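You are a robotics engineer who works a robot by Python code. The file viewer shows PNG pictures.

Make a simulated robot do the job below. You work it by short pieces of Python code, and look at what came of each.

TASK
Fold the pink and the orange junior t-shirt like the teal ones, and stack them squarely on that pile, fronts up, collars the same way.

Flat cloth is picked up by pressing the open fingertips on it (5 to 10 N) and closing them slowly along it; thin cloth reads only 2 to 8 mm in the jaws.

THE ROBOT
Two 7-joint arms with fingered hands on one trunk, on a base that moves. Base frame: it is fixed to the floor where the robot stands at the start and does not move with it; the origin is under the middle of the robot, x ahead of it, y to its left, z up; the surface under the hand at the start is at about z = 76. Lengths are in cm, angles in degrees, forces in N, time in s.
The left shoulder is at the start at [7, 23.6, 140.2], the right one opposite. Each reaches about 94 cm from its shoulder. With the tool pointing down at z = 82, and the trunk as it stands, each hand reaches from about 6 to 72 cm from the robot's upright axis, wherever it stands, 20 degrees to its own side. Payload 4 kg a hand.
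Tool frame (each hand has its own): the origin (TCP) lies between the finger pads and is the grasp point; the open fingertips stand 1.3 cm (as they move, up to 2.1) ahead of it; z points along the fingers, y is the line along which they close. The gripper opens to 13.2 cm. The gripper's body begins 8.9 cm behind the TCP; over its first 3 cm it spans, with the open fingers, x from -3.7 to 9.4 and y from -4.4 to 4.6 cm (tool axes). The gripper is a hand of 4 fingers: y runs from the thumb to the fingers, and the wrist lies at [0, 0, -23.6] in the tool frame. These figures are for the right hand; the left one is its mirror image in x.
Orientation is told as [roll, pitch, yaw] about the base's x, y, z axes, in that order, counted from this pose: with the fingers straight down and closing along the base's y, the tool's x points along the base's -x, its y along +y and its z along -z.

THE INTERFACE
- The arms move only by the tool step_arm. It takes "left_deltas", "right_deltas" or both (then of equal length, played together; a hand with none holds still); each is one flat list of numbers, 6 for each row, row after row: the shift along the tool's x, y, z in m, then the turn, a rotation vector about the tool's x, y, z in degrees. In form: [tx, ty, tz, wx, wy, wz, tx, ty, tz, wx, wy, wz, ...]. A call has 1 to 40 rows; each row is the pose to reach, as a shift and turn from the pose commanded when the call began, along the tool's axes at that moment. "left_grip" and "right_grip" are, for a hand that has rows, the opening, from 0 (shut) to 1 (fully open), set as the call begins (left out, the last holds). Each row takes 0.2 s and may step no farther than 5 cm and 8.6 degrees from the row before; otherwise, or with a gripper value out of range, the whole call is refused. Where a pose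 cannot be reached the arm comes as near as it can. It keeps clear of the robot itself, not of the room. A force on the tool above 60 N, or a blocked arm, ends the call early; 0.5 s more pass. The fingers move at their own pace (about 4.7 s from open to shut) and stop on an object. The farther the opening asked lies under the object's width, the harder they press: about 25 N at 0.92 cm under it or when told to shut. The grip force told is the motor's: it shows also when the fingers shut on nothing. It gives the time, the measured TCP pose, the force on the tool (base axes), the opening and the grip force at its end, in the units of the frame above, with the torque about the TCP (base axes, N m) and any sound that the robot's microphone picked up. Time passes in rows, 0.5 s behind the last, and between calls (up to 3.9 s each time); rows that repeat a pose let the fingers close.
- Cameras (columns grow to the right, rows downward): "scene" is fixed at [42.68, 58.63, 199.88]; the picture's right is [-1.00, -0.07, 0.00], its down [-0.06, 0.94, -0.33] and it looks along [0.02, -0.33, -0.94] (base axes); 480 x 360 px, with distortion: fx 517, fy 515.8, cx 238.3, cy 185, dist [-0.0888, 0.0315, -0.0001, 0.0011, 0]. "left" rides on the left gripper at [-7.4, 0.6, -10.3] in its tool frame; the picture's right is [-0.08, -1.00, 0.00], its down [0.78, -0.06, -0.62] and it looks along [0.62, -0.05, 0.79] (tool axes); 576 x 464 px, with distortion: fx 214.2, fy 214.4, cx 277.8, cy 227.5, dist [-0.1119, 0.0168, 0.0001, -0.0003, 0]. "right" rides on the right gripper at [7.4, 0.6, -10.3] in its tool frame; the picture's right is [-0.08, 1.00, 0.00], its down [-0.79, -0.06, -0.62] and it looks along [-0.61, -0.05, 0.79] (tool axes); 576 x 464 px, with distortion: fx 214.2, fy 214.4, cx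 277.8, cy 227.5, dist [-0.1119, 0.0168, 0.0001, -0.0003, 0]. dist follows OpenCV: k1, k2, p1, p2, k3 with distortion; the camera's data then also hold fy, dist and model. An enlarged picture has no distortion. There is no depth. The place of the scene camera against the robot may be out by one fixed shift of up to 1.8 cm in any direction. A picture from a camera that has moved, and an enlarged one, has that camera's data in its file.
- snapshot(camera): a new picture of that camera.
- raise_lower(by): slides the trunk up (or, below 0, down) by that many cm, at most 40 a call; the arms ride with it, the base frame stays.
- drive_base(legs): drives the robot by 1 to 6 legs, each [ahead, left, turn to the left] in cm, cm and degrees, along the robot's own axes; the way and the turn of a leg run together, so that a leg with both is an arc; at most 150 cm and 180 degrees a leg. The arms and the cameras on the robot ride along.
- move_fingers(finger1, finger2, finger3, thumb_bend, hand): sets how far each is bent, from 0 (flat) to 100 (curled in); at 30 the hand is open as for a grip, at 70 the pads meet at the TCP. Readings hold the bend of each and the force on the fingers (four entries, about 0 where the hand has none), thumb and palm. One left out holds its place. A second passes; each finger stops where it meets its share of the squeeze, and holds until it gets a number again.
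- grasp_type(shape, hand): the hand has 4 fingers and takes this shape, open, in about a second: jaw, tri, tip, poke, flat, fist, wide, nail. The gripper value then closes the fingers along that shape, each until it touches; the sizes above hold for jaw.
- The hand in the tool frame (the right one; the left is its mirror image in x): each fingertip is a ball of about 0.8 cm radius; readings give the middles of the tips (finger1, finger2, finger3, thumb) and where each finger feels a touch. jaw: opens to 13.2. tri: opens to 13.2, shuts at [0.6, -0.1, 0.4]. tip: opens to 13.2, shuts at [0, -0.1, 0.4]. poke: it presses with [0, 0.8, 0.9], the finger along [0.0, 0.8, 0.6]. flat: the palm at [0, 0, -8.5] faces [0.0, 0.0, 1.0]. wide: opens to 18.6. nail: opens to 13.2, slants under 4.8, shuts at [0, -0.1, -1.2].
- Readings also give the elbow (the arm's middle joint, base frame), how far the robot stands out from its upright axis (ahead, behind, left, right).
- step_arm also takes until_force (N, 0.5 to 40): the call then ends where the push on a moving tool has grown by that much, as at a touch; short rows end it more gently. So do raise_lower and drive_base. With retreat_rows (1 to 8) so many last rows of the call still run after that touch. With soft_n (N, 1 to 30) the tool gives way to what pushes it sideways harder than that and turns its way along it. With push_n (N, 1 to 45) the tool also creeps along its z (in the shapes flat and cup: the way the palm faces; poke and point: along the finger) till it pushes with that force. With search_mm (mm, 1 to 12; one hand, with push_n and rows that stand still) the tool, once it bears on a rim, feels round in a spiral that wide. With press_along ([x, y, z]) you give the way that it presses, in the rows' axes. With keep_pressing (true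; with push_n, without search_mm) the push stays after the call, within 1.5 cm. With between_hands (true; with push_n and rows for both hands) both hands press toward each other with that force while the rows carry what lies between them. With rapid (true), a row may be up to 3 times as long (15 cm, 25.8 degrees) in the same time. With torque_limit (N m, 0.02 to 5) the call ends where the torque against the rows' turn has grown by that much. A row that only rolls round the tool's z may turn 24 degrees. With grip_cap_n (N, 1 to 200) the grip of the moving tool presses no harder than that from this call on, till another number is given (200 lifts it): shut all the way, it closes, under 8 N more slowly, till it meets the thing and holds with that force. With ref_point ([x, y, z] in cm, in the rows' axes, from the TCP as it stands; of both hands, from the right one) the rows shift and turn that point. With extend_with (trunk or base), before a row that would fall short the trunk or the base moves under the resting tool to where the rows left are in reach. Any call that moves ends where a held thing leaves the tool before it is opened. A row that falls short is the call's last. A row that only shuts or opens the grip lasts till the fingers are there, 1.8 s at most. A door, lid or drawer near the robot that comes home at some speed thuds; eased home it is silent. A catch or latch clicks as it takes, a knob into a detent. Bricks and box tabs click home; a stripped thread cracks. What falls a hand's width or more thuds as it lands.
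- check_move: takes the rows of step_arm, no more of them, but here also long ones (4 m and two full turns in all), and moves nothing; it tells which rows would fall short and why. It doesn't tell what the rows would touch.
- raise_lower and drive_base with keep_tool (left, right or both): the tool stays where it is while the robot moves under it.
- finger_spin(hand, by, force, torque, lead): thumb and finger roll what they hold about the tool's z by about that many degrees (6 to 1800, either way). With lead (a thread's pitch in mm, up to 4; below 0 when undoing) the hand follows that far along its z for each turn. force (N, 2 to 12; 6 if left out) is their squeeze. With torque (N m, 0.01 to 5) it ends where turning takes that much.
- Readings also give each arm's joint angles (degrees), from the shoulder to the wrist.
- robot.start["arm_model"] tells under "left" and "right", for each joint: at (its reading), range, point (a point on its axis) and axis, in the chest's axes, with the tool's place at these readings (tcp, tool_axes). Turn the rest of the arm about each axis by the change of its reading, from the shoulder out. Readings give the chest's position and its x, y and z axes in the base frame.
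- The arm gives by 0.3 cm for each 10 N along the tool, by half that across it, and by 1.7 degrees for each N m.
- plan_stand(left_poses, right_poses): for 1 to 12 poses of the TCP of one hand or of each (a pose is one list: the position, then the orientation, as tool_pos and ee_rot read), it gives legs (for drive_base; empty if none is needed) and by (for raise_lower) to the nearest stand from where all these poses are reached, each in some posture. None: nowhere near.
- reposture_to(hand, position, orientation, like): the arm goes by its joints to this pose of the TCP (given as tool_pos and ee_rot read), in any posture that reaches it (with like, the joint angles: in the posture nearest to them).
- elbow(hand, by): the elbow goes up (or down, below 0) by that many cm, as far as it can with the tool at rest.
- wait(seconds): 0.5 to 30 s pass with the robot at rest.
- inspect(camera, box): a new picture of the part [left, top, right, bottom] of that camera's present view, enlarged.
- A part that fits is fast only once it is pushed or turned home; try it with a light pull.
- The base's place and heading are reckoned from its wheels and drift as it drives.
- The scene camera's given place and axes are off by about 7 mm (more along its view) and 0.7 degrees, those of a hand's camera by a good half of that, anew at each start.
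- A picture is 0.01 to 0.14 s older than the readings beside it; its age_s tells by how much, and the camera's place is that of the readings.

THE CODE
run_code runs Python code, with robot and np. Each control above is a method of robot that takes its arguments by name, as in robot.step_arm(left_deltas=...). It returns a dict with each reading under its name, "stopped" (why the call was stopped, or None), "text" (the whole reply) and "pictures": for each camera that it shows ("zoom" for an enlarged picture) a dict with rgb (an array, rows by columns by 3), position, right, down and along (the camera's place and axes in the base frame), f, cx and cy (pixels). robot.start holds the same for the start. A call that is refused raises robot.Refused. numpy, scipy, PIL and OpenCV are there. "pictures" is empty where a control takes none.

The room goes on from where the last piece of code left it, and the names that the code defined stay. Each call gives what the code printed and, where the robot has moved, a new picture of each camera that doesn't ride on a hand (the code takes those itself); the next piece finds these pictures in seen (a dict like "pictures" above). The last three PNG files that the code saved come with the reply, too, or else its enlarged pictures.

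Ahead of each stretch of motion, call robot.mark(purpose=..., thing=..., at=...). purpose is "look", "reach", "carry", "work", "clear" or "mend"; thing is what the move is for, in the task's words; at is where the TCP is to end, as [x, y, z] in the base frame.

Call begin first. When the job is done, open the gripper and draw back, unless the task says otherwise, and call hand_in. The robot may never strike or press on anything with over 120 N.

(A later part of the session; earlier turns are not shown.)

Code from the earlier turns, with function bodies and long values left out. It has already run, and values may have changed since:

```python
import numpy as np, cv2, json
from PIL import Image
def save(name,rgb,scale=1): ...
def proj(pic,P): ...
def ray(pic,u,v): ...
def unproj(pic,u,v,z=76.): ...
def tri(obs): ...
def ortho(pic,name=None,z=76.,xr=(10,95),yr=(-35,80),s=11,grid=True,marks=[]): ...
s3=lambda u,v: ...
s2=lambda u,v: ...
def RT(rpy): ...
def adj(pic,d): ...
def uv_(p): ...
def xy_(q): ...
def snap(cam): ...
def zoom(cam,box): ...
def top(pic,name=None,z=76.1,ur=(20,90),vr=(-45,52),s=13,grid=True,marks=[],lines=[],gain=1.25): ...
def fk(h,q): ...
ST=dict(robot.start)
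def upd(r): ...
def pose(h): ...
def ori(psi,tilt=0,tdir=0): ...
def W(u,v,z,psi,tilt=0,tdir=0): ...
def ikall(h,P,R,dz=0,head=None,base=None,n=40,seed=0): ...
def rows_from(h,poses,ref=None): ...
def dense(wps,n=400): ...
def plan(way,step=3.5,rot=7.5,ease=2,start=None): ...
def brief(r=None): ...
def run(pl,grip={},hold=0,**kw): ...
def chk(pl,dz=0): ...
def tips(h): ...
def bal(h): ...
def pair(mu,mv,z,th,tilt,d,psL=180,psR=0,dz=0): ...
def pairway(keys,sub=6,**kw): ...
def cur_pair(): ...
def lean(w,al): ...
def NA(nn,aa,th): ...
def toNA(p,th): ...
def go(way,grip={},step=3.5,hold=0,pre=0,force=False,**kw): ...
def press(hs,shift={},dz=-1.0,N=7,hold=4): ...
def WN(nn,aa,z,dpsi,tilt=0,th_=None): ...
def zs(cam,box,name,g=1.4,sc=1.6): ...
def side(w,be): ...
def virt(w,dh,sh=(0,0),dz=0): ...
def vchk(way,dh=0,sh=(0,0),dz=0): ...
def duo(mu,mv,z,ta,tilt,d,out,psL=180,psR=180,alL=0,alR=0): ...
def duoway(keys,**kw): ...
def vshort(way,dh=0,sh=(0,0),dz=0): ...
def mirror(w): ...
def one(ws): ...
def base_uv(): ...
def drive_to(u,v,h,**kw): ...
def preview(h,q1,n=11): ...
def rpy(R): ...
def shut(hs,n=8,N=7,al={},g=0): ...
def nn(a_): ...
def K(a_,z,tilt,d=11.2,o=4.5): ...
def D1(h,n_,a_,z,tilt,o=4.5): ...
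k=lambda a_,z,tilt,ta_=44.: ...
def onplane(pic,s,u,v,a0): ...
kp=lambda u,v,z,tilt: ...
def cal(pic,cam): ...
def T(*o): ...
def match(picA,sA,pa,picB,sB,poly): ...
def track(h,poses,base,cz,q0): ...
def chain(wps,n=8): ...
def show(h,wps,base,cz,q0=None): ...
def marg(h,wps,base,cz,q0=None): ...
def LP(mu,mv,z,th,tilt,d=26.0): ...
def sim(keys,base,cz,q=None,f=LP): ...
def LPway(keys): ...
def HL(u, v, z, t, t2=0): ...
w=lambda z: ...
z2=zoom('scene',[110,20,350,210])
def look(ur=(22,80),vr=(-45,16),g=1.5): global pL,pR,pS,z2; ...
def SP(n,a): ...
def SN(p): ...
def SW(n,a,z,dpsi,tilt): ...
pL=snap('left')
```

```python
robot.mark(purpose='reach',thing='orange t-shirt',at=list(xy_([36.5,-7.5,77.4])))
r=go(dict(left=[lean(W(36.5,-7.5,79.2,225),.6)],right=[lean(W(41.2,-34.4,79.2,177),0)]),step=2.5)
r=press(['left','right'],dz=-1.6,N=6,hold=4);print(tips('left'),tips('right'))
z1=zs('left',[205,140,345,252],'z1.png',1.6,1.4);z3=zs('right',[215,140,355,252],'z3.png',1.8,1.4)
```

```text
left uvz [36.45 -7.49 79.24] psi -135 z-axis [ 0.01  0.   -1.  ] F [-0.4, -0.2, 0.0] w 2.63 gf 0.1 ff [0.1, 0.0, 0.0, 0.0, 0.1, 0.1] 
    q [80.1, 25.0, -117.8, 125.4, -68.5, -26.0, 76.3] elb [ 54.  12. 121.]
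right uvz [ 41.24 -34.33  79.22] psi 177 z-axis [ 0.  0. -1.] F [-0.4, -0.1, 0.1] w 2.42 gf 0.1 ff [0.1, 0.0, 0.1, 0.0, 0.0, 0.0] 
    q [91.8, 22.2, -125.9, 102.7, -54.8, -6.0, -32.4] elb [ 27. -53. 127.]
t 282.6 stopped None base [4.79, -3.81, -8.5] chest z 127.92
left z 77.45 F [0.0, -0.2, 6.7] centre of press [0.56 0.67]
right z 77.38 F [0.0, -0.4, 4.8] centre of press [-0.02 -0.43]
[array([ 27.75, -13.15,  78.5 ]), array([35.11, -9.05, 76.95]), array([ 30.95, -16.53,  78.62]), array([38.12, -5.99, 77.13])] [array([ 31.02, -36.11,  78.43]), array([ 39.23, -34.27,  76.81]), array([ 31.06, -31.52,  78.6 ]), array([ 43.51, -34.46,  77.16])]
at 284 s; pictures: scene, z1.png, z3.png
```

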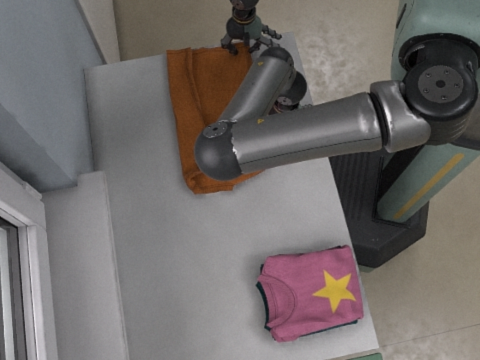

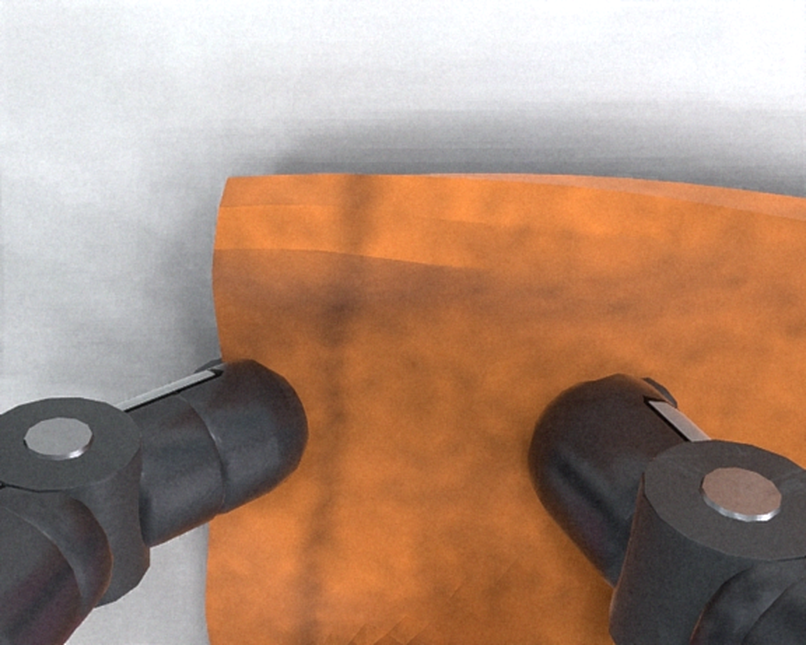

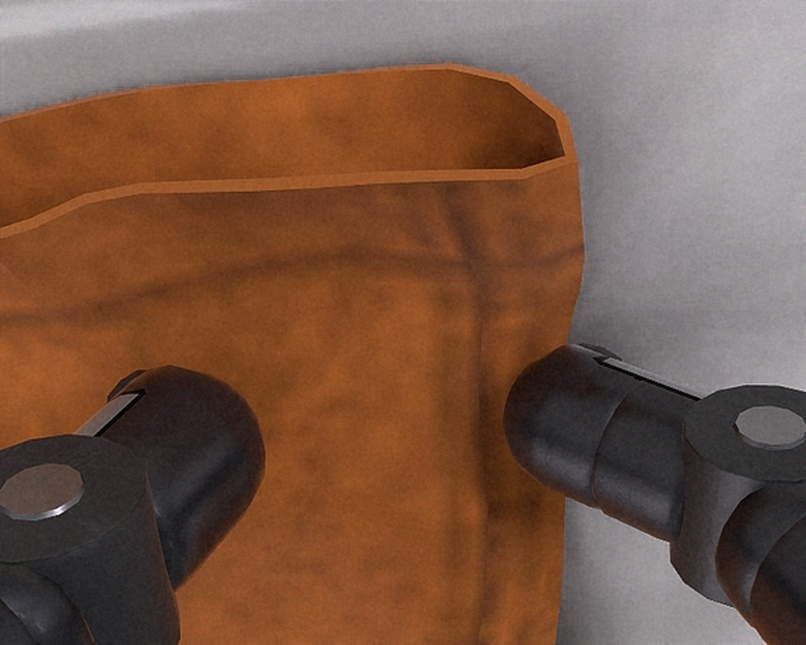

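```python
r=shut(['left','right'],n=8,N=6)
z1=zs('left',[205,140,345,252],'z1.png',1.6,1.4);z3=zs('right',[215,140,355,252],'z3.png',1.8,1.4)
z2=zoom('scene',[105,15,355,215]);top(z2,'T.png',z=76.3,ur=(22,70),vr=(-45,16),s=15,gain=1.5);0
```

```text
left uvz [36.53 -7.59 77.49] psi -135 z-axis [ 0.01  0.01 -1.  ] F [-0.3, -0.7, 5.1] w 0.0 gf 24.9 ff [0.1, 0.0, 0.0, 0.0, 0.0, 0.0] 
    q [77.9, 24.6, -118.5, 122.6, -67.2, -27.3, 73.8] elb [ 53.  12. 120.]
right uvz [ 41.28 -34.37  77.47] psi 177 z-axis [ 0.01  0.   -1.  ] F [0.8, -0.2, 4.8] w 0.0 gf 25.4 ff [0.0, 0.0, 0.0, 0.0, 0.1, 0.1] 
    q [89.6, 21.6, -126.5, 100.6, -53.4, -7.2, -33.7] elb [ 27. -52. 126.]
t 288.0 stopped None base [4.79, -3.81, -8.5] chest z 127.9
{'left': [26.0, 70.0, 27.0, 70.0], 'right': [25.0, 71.0, 26.0, 68.0]}
at 288 s; pictures: scene, z1.png, z3.png, T.png
```

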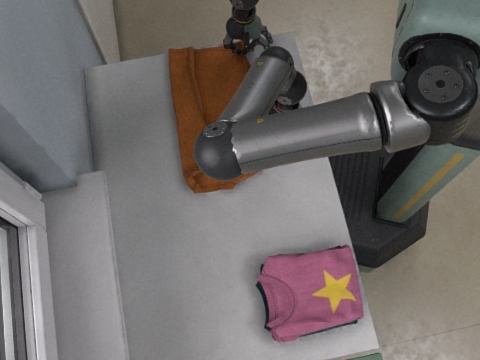

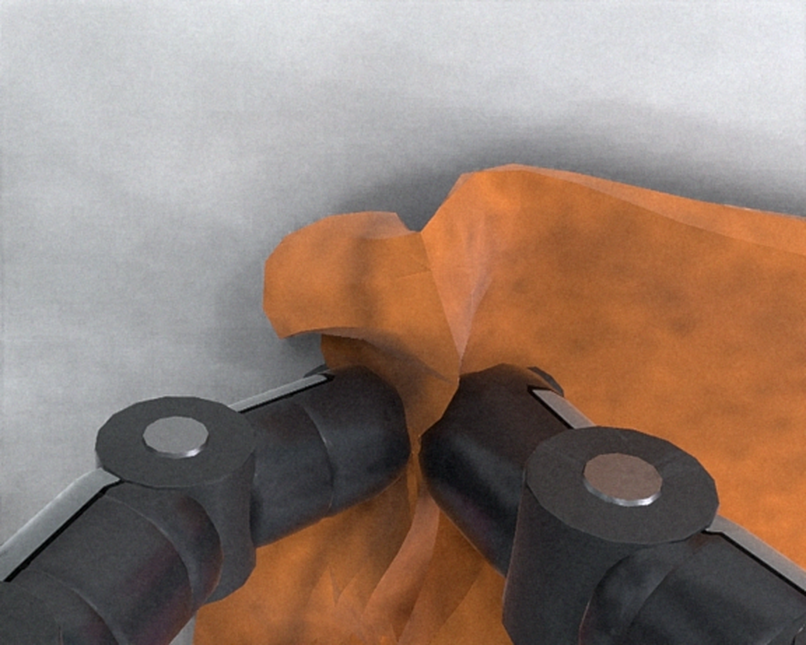

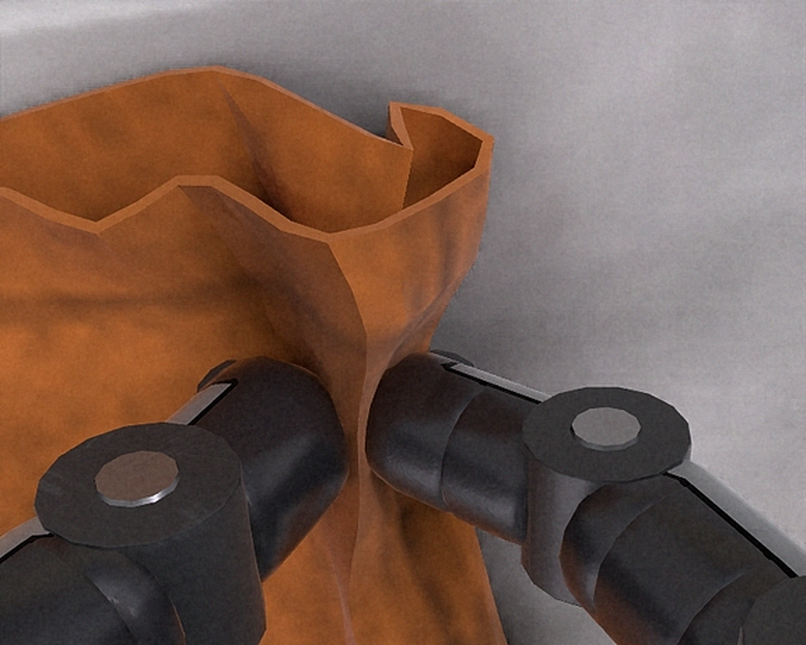

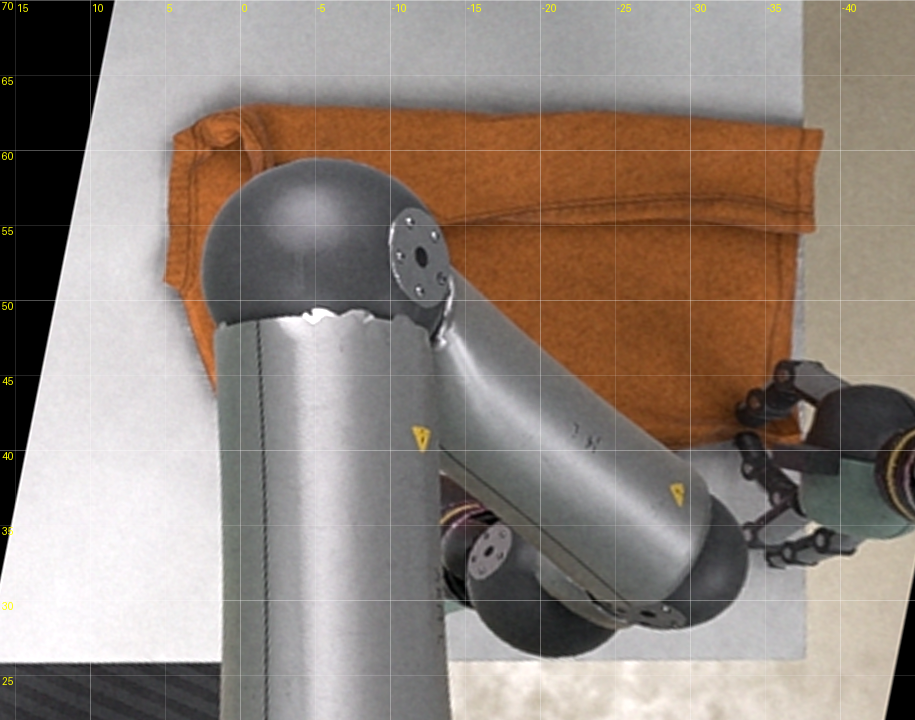

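```python
robot.mark(purpose='work',thing='orange t-shirt',at=list(xy_([32,-2.8,83])))
r=go(dict(left=[W(34.3,-5,80,214),W(32,-2.7,83,206)],right=[W(40.3,-33.3,79.3,177),W(38.3,-31.4,80.3,177)]),step=1.5)
print(np.linalg.norm(pose('left')[0]-pose('right')[0]))
look()
```

```text
left uvz [32.05 -2.6  82.85] psi -154 z-axis [-0.01 -0.   -1.  ] F [-0.2, -0.1, -0.2] w 0.0 gf 25.4 ff [0.0, 0.1, 0.1, 0.0, 0.0, 0.0] 
    q [83.0, 27.1, -119.7, 140.2, -72.4, -29.0, 69.8] elb [ 54.  13. 122.]
right uvz [ 38.23 -31.43  80.14] psi 177 z-axis [-0.01 -0.   -1.  ] F [0.1, -0.1, -0.1] w 0.0 gf 25.1 ff [0.0, 0.0, 0.0, 0.0, 0.0, 0.0] 
    q [89.4, 22.7, -120.9, 108.9, -60.8, -9.9, -26.8] elb [ 27. -53. 126.]
t 290.0 stopped None base [4.79, -3.81, -8.5] chest z 127.73
29.610327590217572
at 290 s; pictures: scene, T.png, L.png, R.png
```

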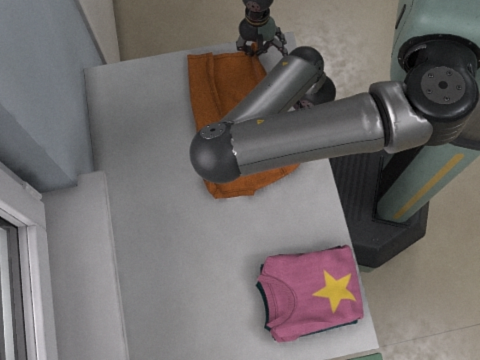

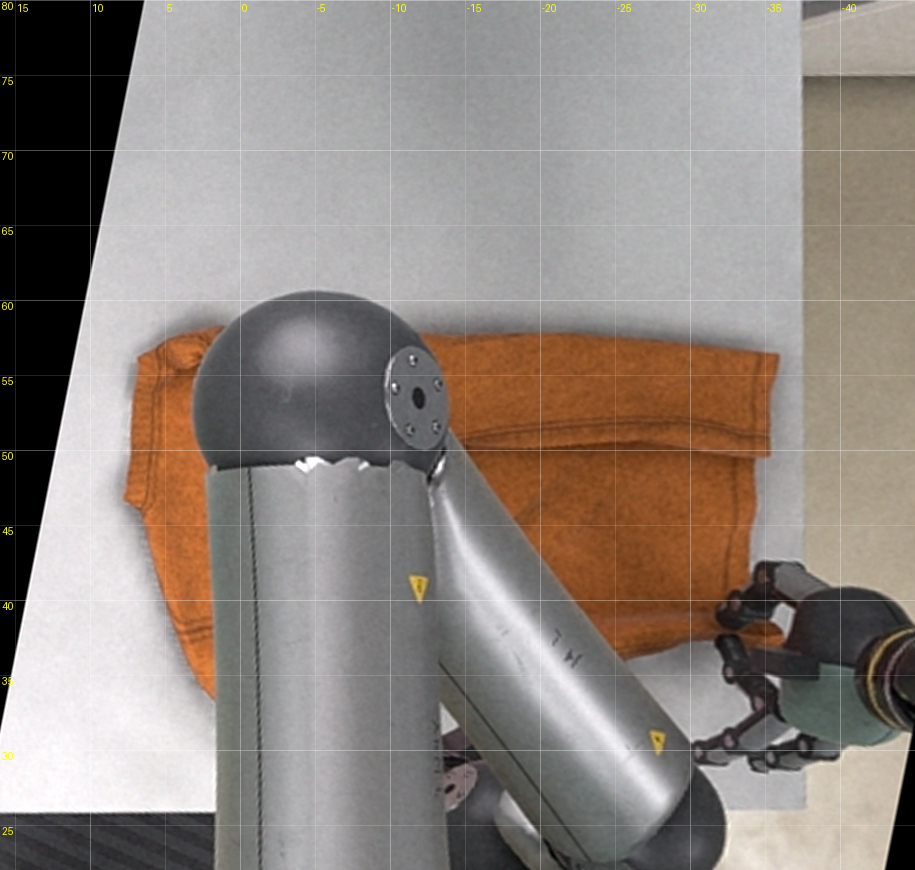

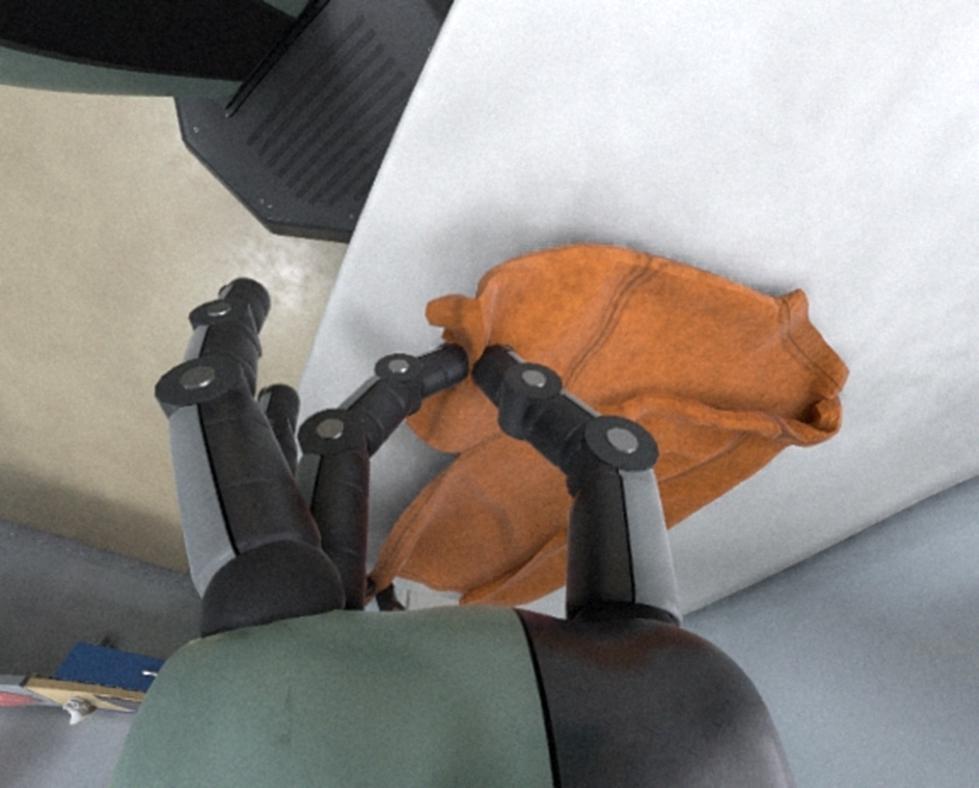

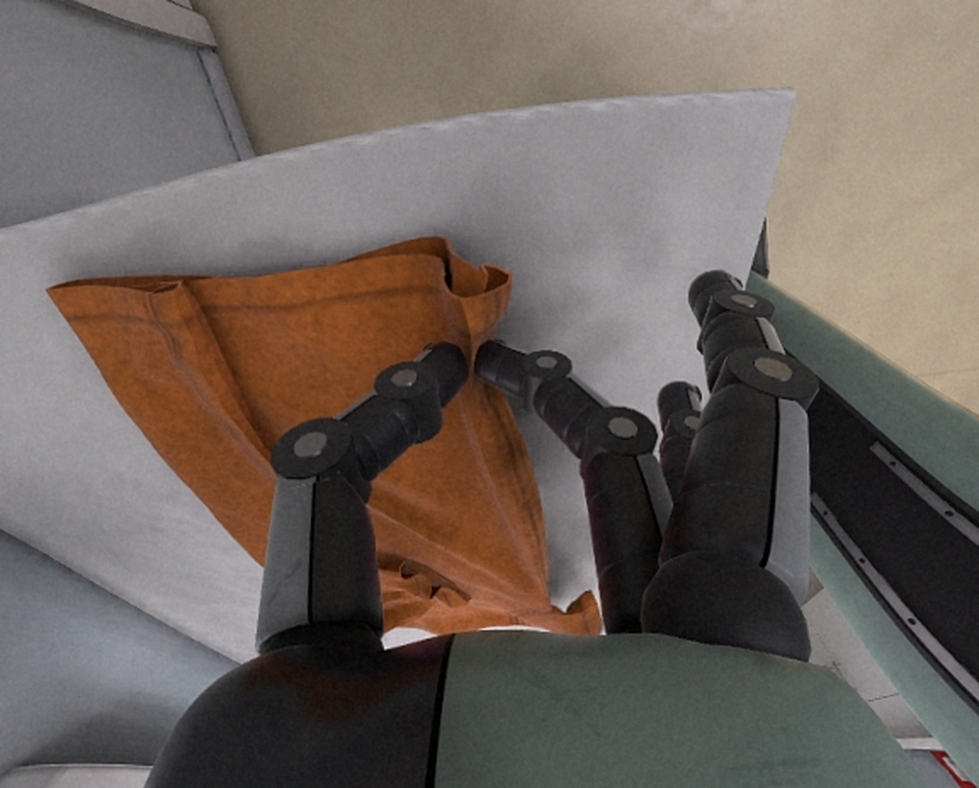

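```python
C=np.array([51.35,7.4]);TT=-3.0
print(SN(uv_(pose('left')[0])),SN(uv_(pose('right')[0])))
def NW(n,a,z,psi,tilt): return W(*SP(n,a),z,psi,tilt,psi)
robot.mark(purpose='work',thing='orange t-shirt',at=list(xy_([*SP(-1,11),81])))
way=dict(left=[NW(-15,11,86.5,194,8),NW(-9.3,11,87.7,178,17),NW(-4.2,11,85.5,163,25),NW(-1,11,81.2,150,31)],
 right=[NW(-10,39.5,80.7,177,8),NW(-8.8,39.5,80.6,177,16),NW(-7.6,39.5,80.2,177,24),NW(-6.7,39.5,79.6,177,30)])
r=go(way,step=2.0);look()
top(pL,'T1.png',z=77,ur=(34,64),vr=(-38,12),s=19,gain=1.6);Image.open('T.png').save('T2.png')
```

```text
[-18.8  11. ] [-11.1  39.5]
left uvz [49.75 -3.52 81.25] psi 150 z-axis [-0.44  0.26 -0.86] F [0.5, 1.3, 1.5] w 0.0 gf 25.1 ff [0.0, 0.0, 0.0, 0.0, 0.0, 0.1] 
    q [89.2, 22.1, -125.8, 83.9, -72.6, 27.4, -38.6] elb [ 54.  10. 126.]
right uvz [ 42.65 -31.62  79.58] psi 177 z-axis [-0.49  0.03 -0.87] F [0.0, 0.0, -0.3] w 0.0 gf 25.1 ff [0.1, 0.0, 0.0, 0.1, 0.1, 0.0] 
    q [86.0, -3.4, -131.5, 60.0, -74.3, 36.4, -50.7] elb [ 34. -39. 123.]
t 293.4 stopped None base [4.79, -3.81, -8.5] chest z 127.91
at 293 s; pictures: scene, R.png, T1.png, T2.png
```

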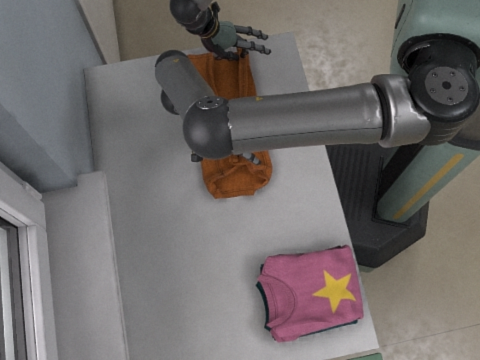

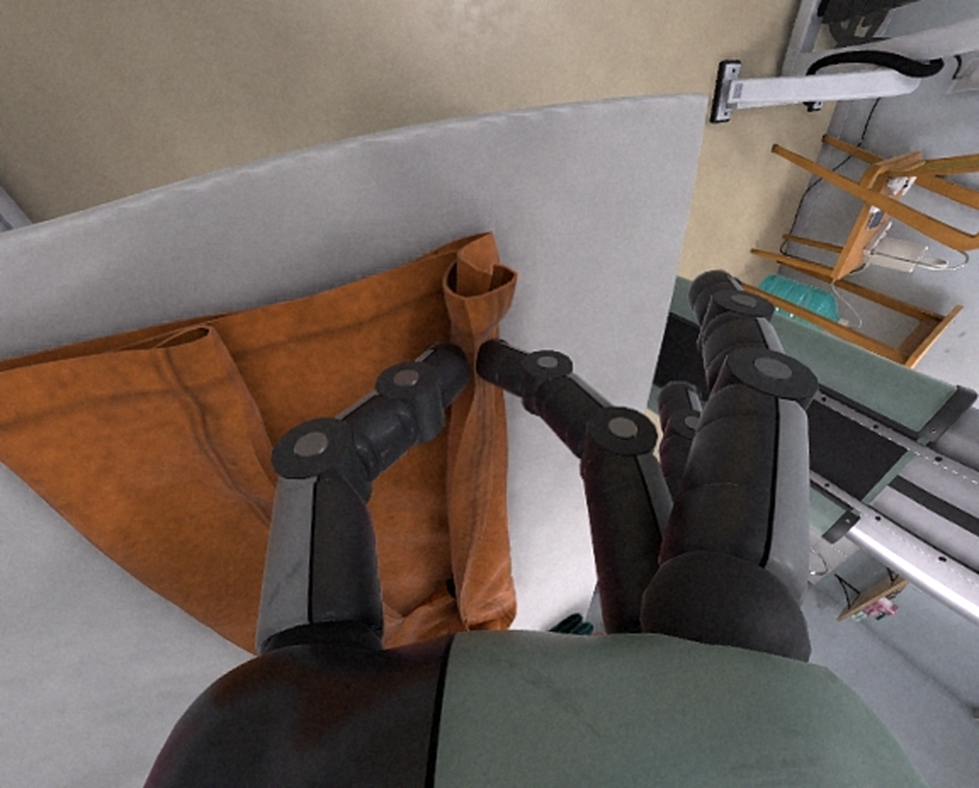

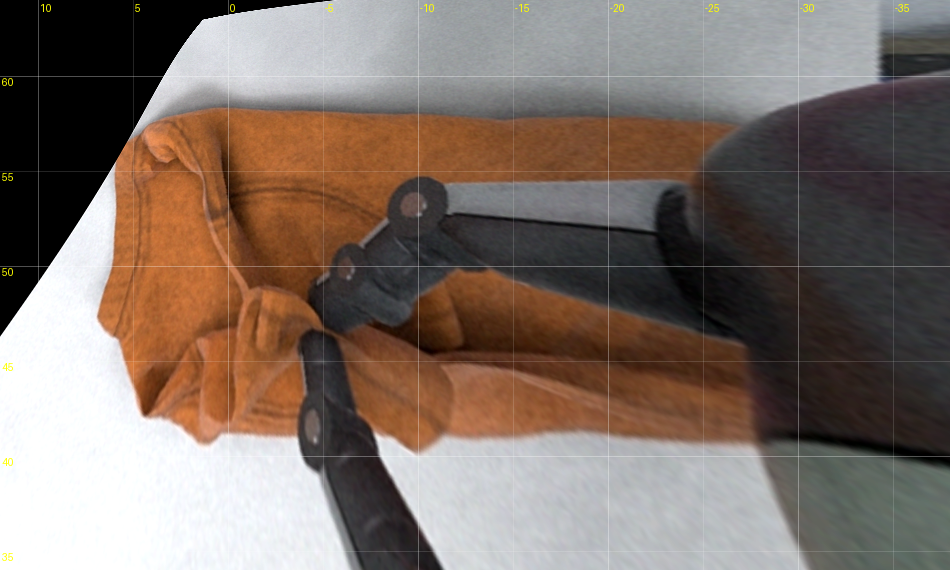

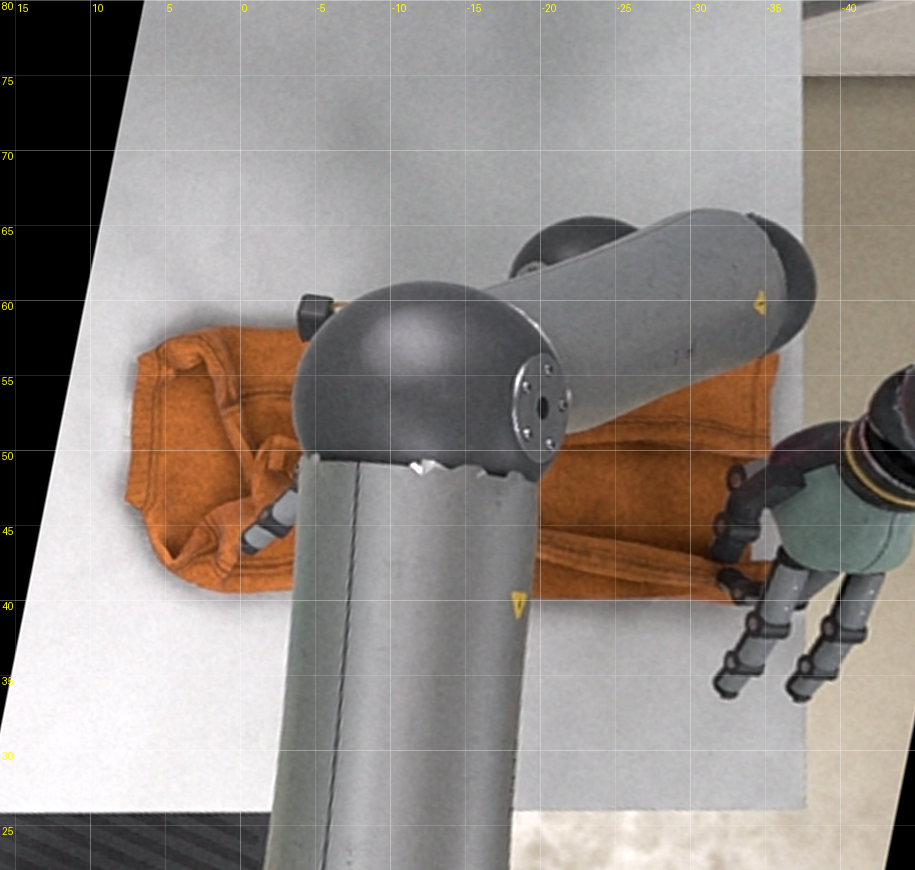

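```python
robot.mark(purpose='work',thing='orange t-shirt',at=list(xy_([*SP(1.5,11.3),80.3])))
r=go(dict(left=[NW(1.6,11.3,80.3,146,33)],right=[NW(-5.2,39.5,79.1,177,32)]),step=1.2)
pL=snap('left');top(pL,'T1.png',z=77,ur=(34,64),vr=(-38,12),s=19,gain=1.6)
robot.mark(purpose='clear',thing='orange t-shirt',at=list(xy_([*SP(2,11.5),80.8])))
r=go(dict(left=[NW(1.8,11.5,80.8,150,12)],right=[NW(-4.8,39.5,79.2,177,8)]),grip=dict(left=.33,right=.22),pre=4,step=1.6)
pS=snap('scene');pL=snap('left');pR=snap('right')
save('L.png',np.clip(pL['rgb']*1.5,0,255).astype(np.uint8),1.7);z1=zs('right',[190,90,390,330],'z1.png',2.0,1.7)
```

```text
left uvz [52.35 -3.97 80.27] psi 146 z-axis [-0.45  0.31 -0.84] F [0.7, 1.2, 1.5] w 0.0 gf 25.1 ff [0.0, 0.0, 0.1, 0.0, 0.1, 0.0] 
    q [87.8, 15.2, -130.3, 71.7, -74.7, 33.7, -48.9] elb [ 53.   6. 125.]
right uvz [ 44.09 -31.91  79.04] psi 177 z-axis [-0.53  0.03 -0.85] F [-0.2, -0.3, -0.2] w 0.0 gf 25.1 ff [0.0, 0.0, 0.0, 0.0, 0.1, 0.0] 
    q [83.6, -11.3, -141.5, 46.7, -75.0, 48.3, -56.9] elb [ 35. -35. 122.]
t 295.7 stopped None base [4.79, -3.81, -8.5] chest z 127.87
left uvz [52.57 -4.25 80.82] psi 150 z-axis [-0.18  0.1  -0.98] F [0.2, 0.5, 0.7] w 4.55 gf 0.0 ff [0.0, 0.1, 0.1, 0.0, 0.0, 0.1] 
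    q [91.7, 32.2, -123.4, 99.2, -63.6, 6.8, -31.3] elb [ 54.  16. 127.]
right uvz [ 44.47 -31.73  79.17] psi 177 z-axis [-0.14  0.01 -0.99] F [0.0, -0.2, -0.1] w 2.96 gf 0.1 ff [0.0, 0.1, 0.0, 0.0, 0.0, 0.1] 
    q [89.7, 12.0, -123.4, 87.1, -61.1, 7.8, -35.2] elb [ 31. -48. 126.]
t 299.4 stopped None base [4.79, -3.81, -8.5] chest z 127.87
at 300 s; pictures: scene, T1.png, L.png, z1.png
```

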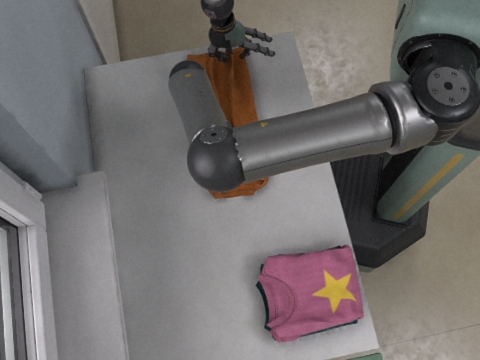

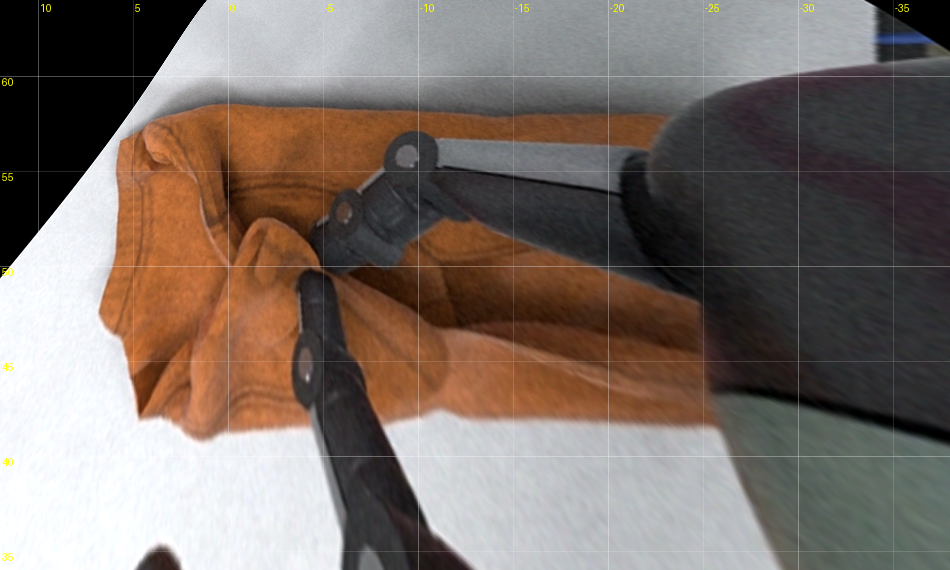

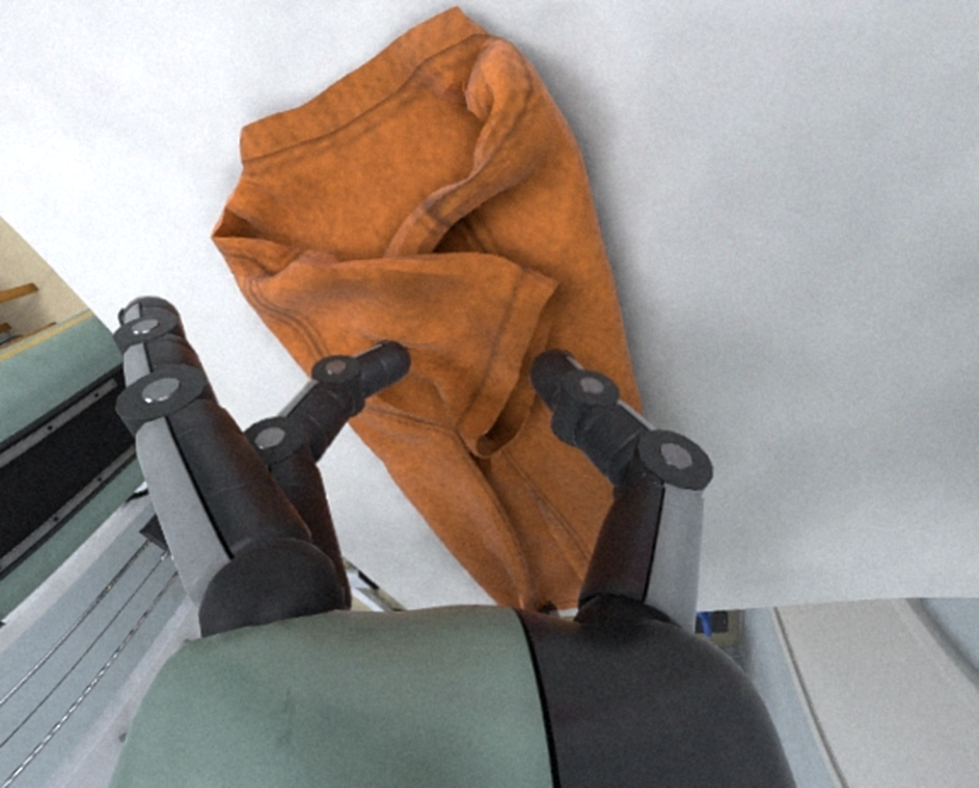

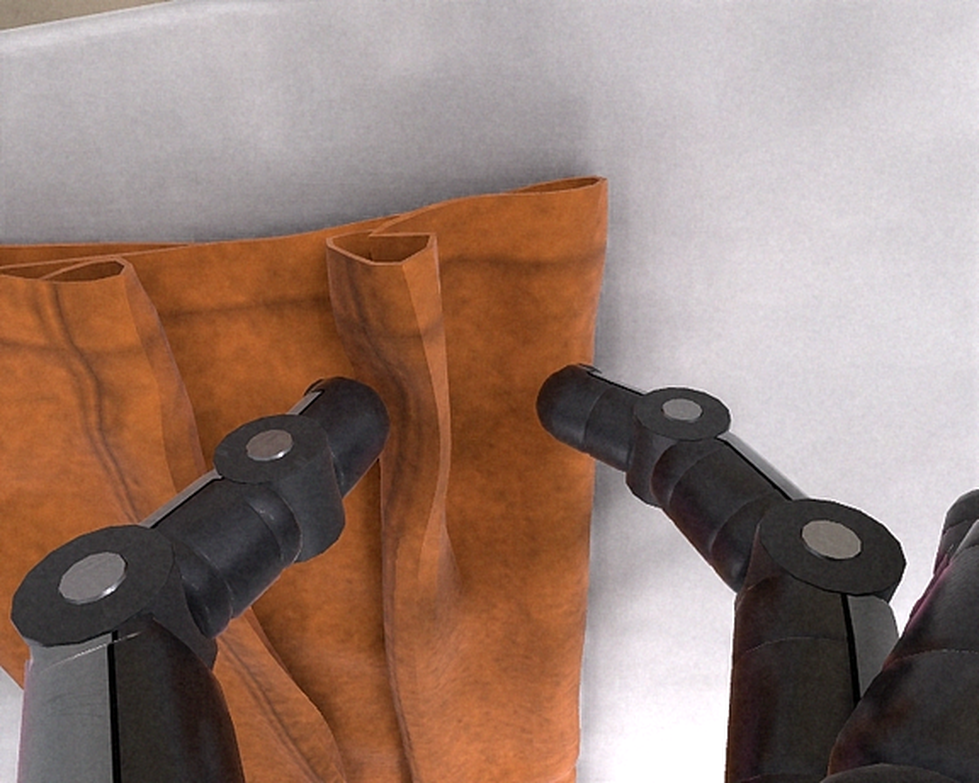

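```python
ta=-92.0
def DH(mv,z,tilt,mu=48.9,d=11.4,out=4.5,al=0): return duo(mu,mv,z,ta,tilt,d,out,alL=al,alR=al)
hv=DH(-32.2,84,0)
way=dict(left=[W(52.8,-5,84,146,6,150),W(53.5,-9,87,130),W(55,-20,88,105),hv['left']],
 right=[W(47,-31.8,78.9,177,3,177),W(48.6,-31.8,80,172),W(45,-32,84.5,125),hv['right']])
robot.mark(purpose='reach',thing='orange t-shirt',at=list(hv['left'][0]))
r=go(way,grip=dict(left=.2,right=.2),step=3.0)
look();top(pL,'T1.png',z=76.8,ur=(34,64),vr=(-40,10),s=19,gain=1.6,marks=[t[:2] for t in tips('left')+tips('right')]);top(pR,'T2.png',z=76.8,ur=(34,64),vr=(-40,10),s=19,gain=1.6,marks=[t[:2] for t in tips('left')+tips('right')]);Image.open('T.png').save('T3.png')
```

```text
left uvz [ 54.56 -32.52  83.9 ] psi 88 z-axis [-0.08  0.01 -1.  ] F [-0.2, 0.3, 0.3] w 2.63 gf 0.0 ff [0.0, 0.0, 0.0, 0.1, 0.0, 0.1] 
    q [92.5, -9.8, -127.0, 57.0, -58.3, 25.9, -86.1] elb [ 47.  -7. 128.]
right uvz [ 43.21 -32.01  84.04] psi 88 z-axis [ 0.08  0.   -1.  ] F [0.1, 0.2, -0.1] w 2.65 gf 0.2 ff [0.0, 0.1, 0.0, 0.0, 0.1, 0.1] 
    q [86.4, 25.7, -108.6, 106.3, -69.0, -12.5, 57.7] elb [ 26. -54. 125.]
t 304.0 stopped None base [4.79, -3.81, -8.5] chest z 127.85
at 304 s; pictures: scene, T1.png, T2.png, T3.png
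```

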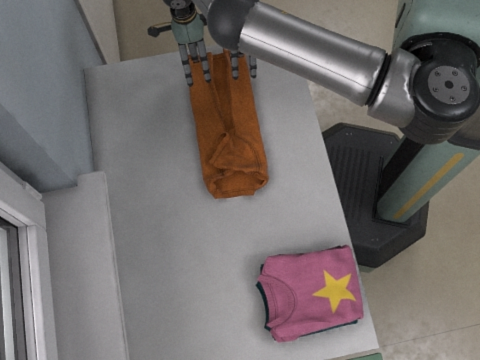

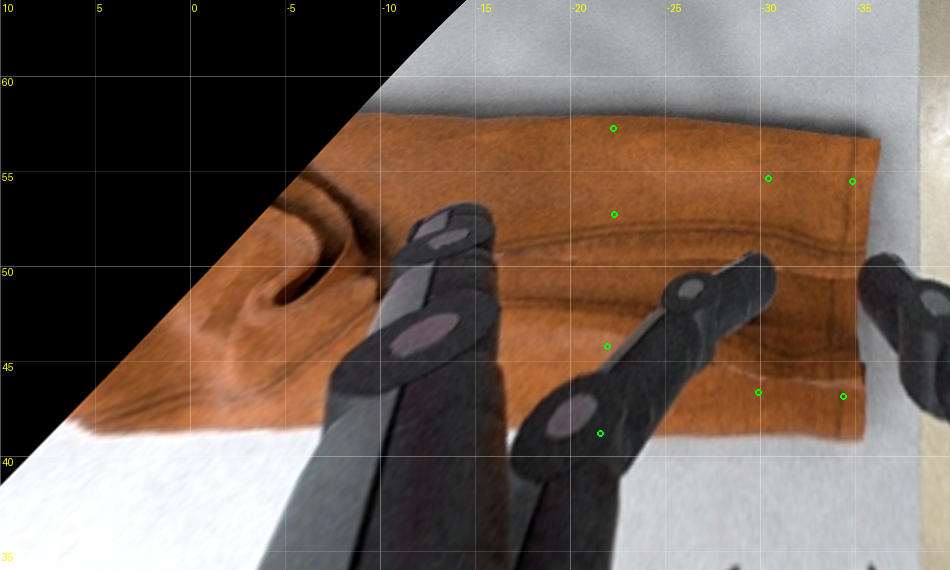

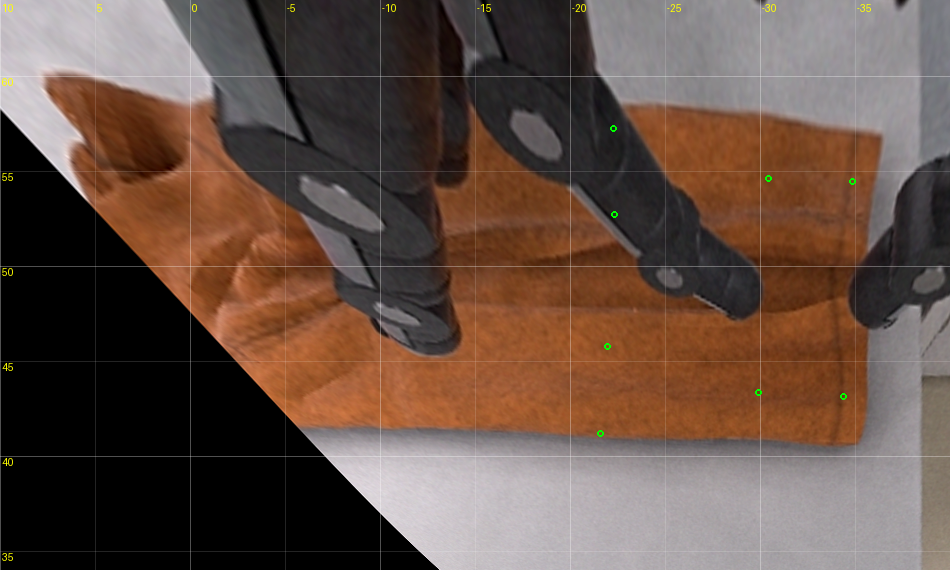

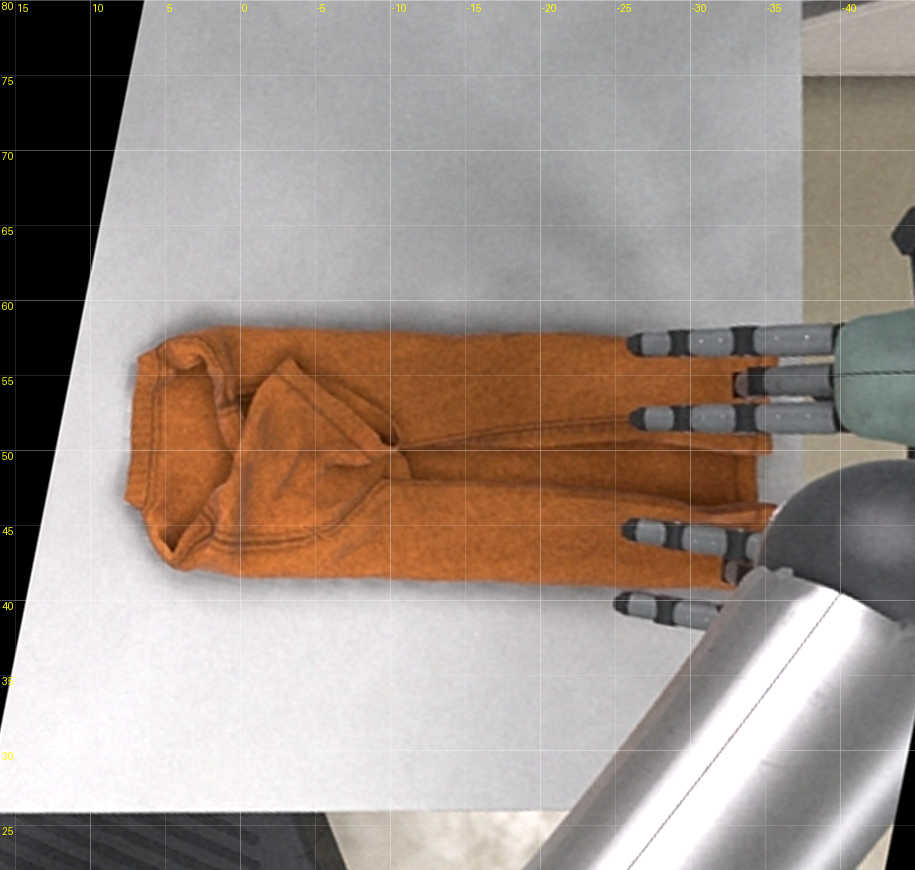

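```python
hv=DH(-32.25,79.8,0)
robot.mark(purpose='reach',thing='orange t-shirt',at=list(DH(-32.25,77.8,0)['left'][0]))
r=go({h:[hv[h]] for h in hv},grip=dict(left=.245,right=.245),step=2.0)
r=press(['left','right'],dz=-1.7,N=7,hold=4);print(tips('left'),tips('right'))
z1=zs('left',[205,140,345,252],'z1.png',1.8,1.4);z3=zs('right',[215,140,355,252],'z3.png',1.8,1.4)
```

```text
left uvz [ 54.63 -32.28  79.81] psi 88 z-axis [-0.08  0.01 -1.  ] F [0.0, 0.4, 0.3] w 3.2 gf 0.1 ff [0.0, 0.0, 0.0, 0.0, 0.0, 0.0] 
    q [86.0, -10.9, -126.0, 50.1, -59.3, 22.8, -90.9] elb [ 47.  -8. 124.]
right uvz [ 43.17 -32.04  79.84] psi 88 z-axis [ 0.08 -0.   -1.  ] F [0.1, 0.0, -0.1] w 3.2 gf 0.1 ff [0.0, 0.0, 0.0, 0.1, 0.0, 0.0] 
    q [82.1, 24.8, -110.8, 102.4, -64.9, -16.1, 54.2] elb [ 26. -53. 122.]
t 306.1 stopped None base [4.79, -3.81, -8.5] chest z 127.86
left z 77.6 F [0.0, 0.5, 7.5] centre of press [-0.04 -1.05]
right z 77.62 F [-0.7, -1.1, 7.9] centre of press [ 0.04 -1.23]
[array([ 57.4 , -22.11,  78.6 ]), array([ 54.71, -29.98,  77.1 ]), array([ 52.87, -22.12,  78.77]), array([ 54.52, -34.88,  77.2 ])] [array([ 41.23, -21.59,  78.63]), array([ 43.44, -29.6 ,  77.08]), array([ 45.8 , -21.98,  78.81]), array([ 43.24, -34.57,  77.24])]
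at 308 s; pictures: scene, z1.png, z3.png
```

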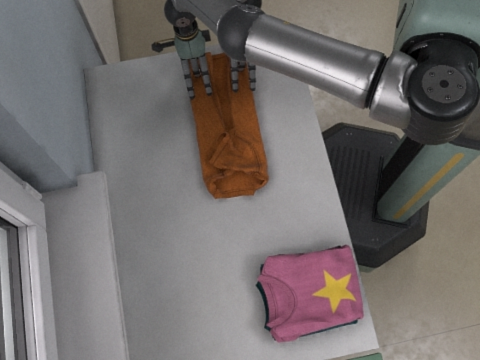

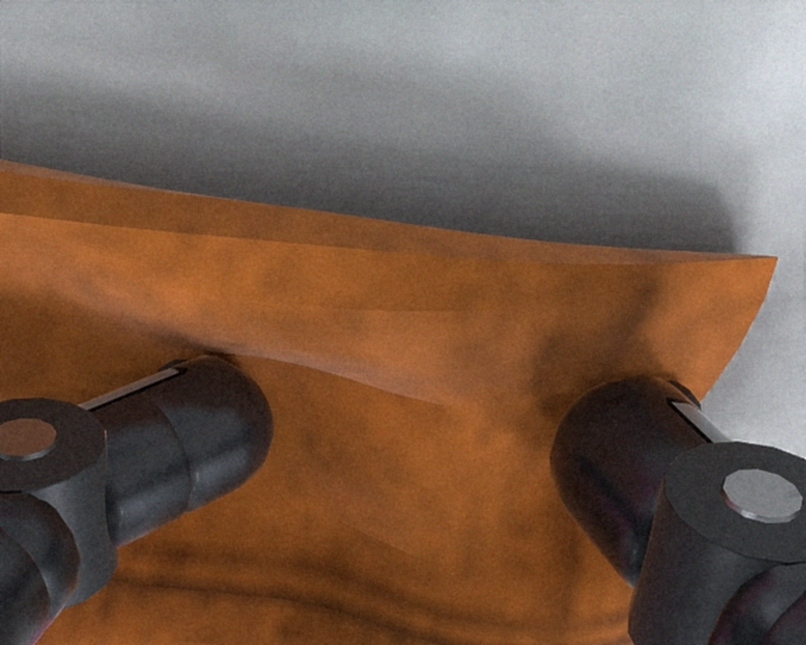

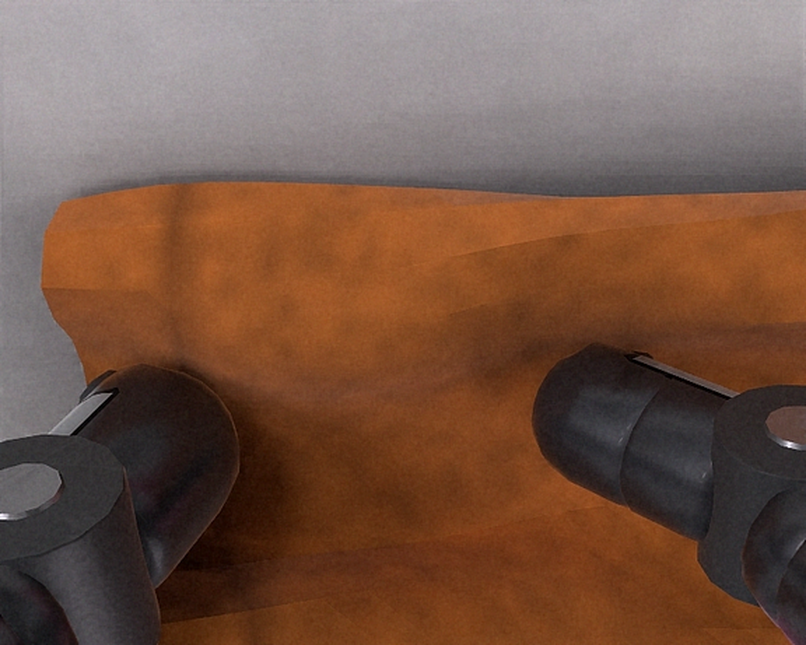

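```python
r=shut(['left','right'],n=9,N=7,al=dict(left=1.0,right=1.0))
z1=zs('left',[190,130,370,274],'z1.png',1.8,1.4);z3=zs('right',[190,130,370,274],'z3.png',1.8,1.4)
z2=zoom('scene',[105,15,355,215]);top(z2,'T.png',z=76.3,ur=(30,70),vr=(-45,16),s=15,gain=1.5);0
```

```text
left uvz [ 54.61 -32.37  77.62] psi 88 z-axis [-0.08 -0.01 -1.  ] F [0.2, -0.5, 4.5] w 0.26 gf 24.7 ff [0.0, 0.0, 0.0, 0.0, 0.0, 0.0] 
    q [83.4, -11.1, -127.1, 48.2, -56.7, 22.0, -91.8] elb [ 46.  -8. 122.]
right uvz [ 43.35 -32.06  77.56] psi 88 z-axis [ 0.08 -0.02 -1.  ] F [0.5, -1.0, 5.7] w 0.55 gf 25.3 ff [0.0, 0.0, 0.0, 0.0, 0.0, 0.0] 
    q [79.7, 23.0, -111.8, 99.0, -63.7, -18.1, 53.3] elb [ 26. -52. 121.]
t 310.2 stopped None base [4.79, -3.81, -8.5] chest z 127.87
{'left': [10.0, 69.0, 12.0, 70.0], 'right': [14.0, 70.0, 17.0, 68.0]}
at 312 s; pictures: scene, z1.png, z3.png, T.png
```

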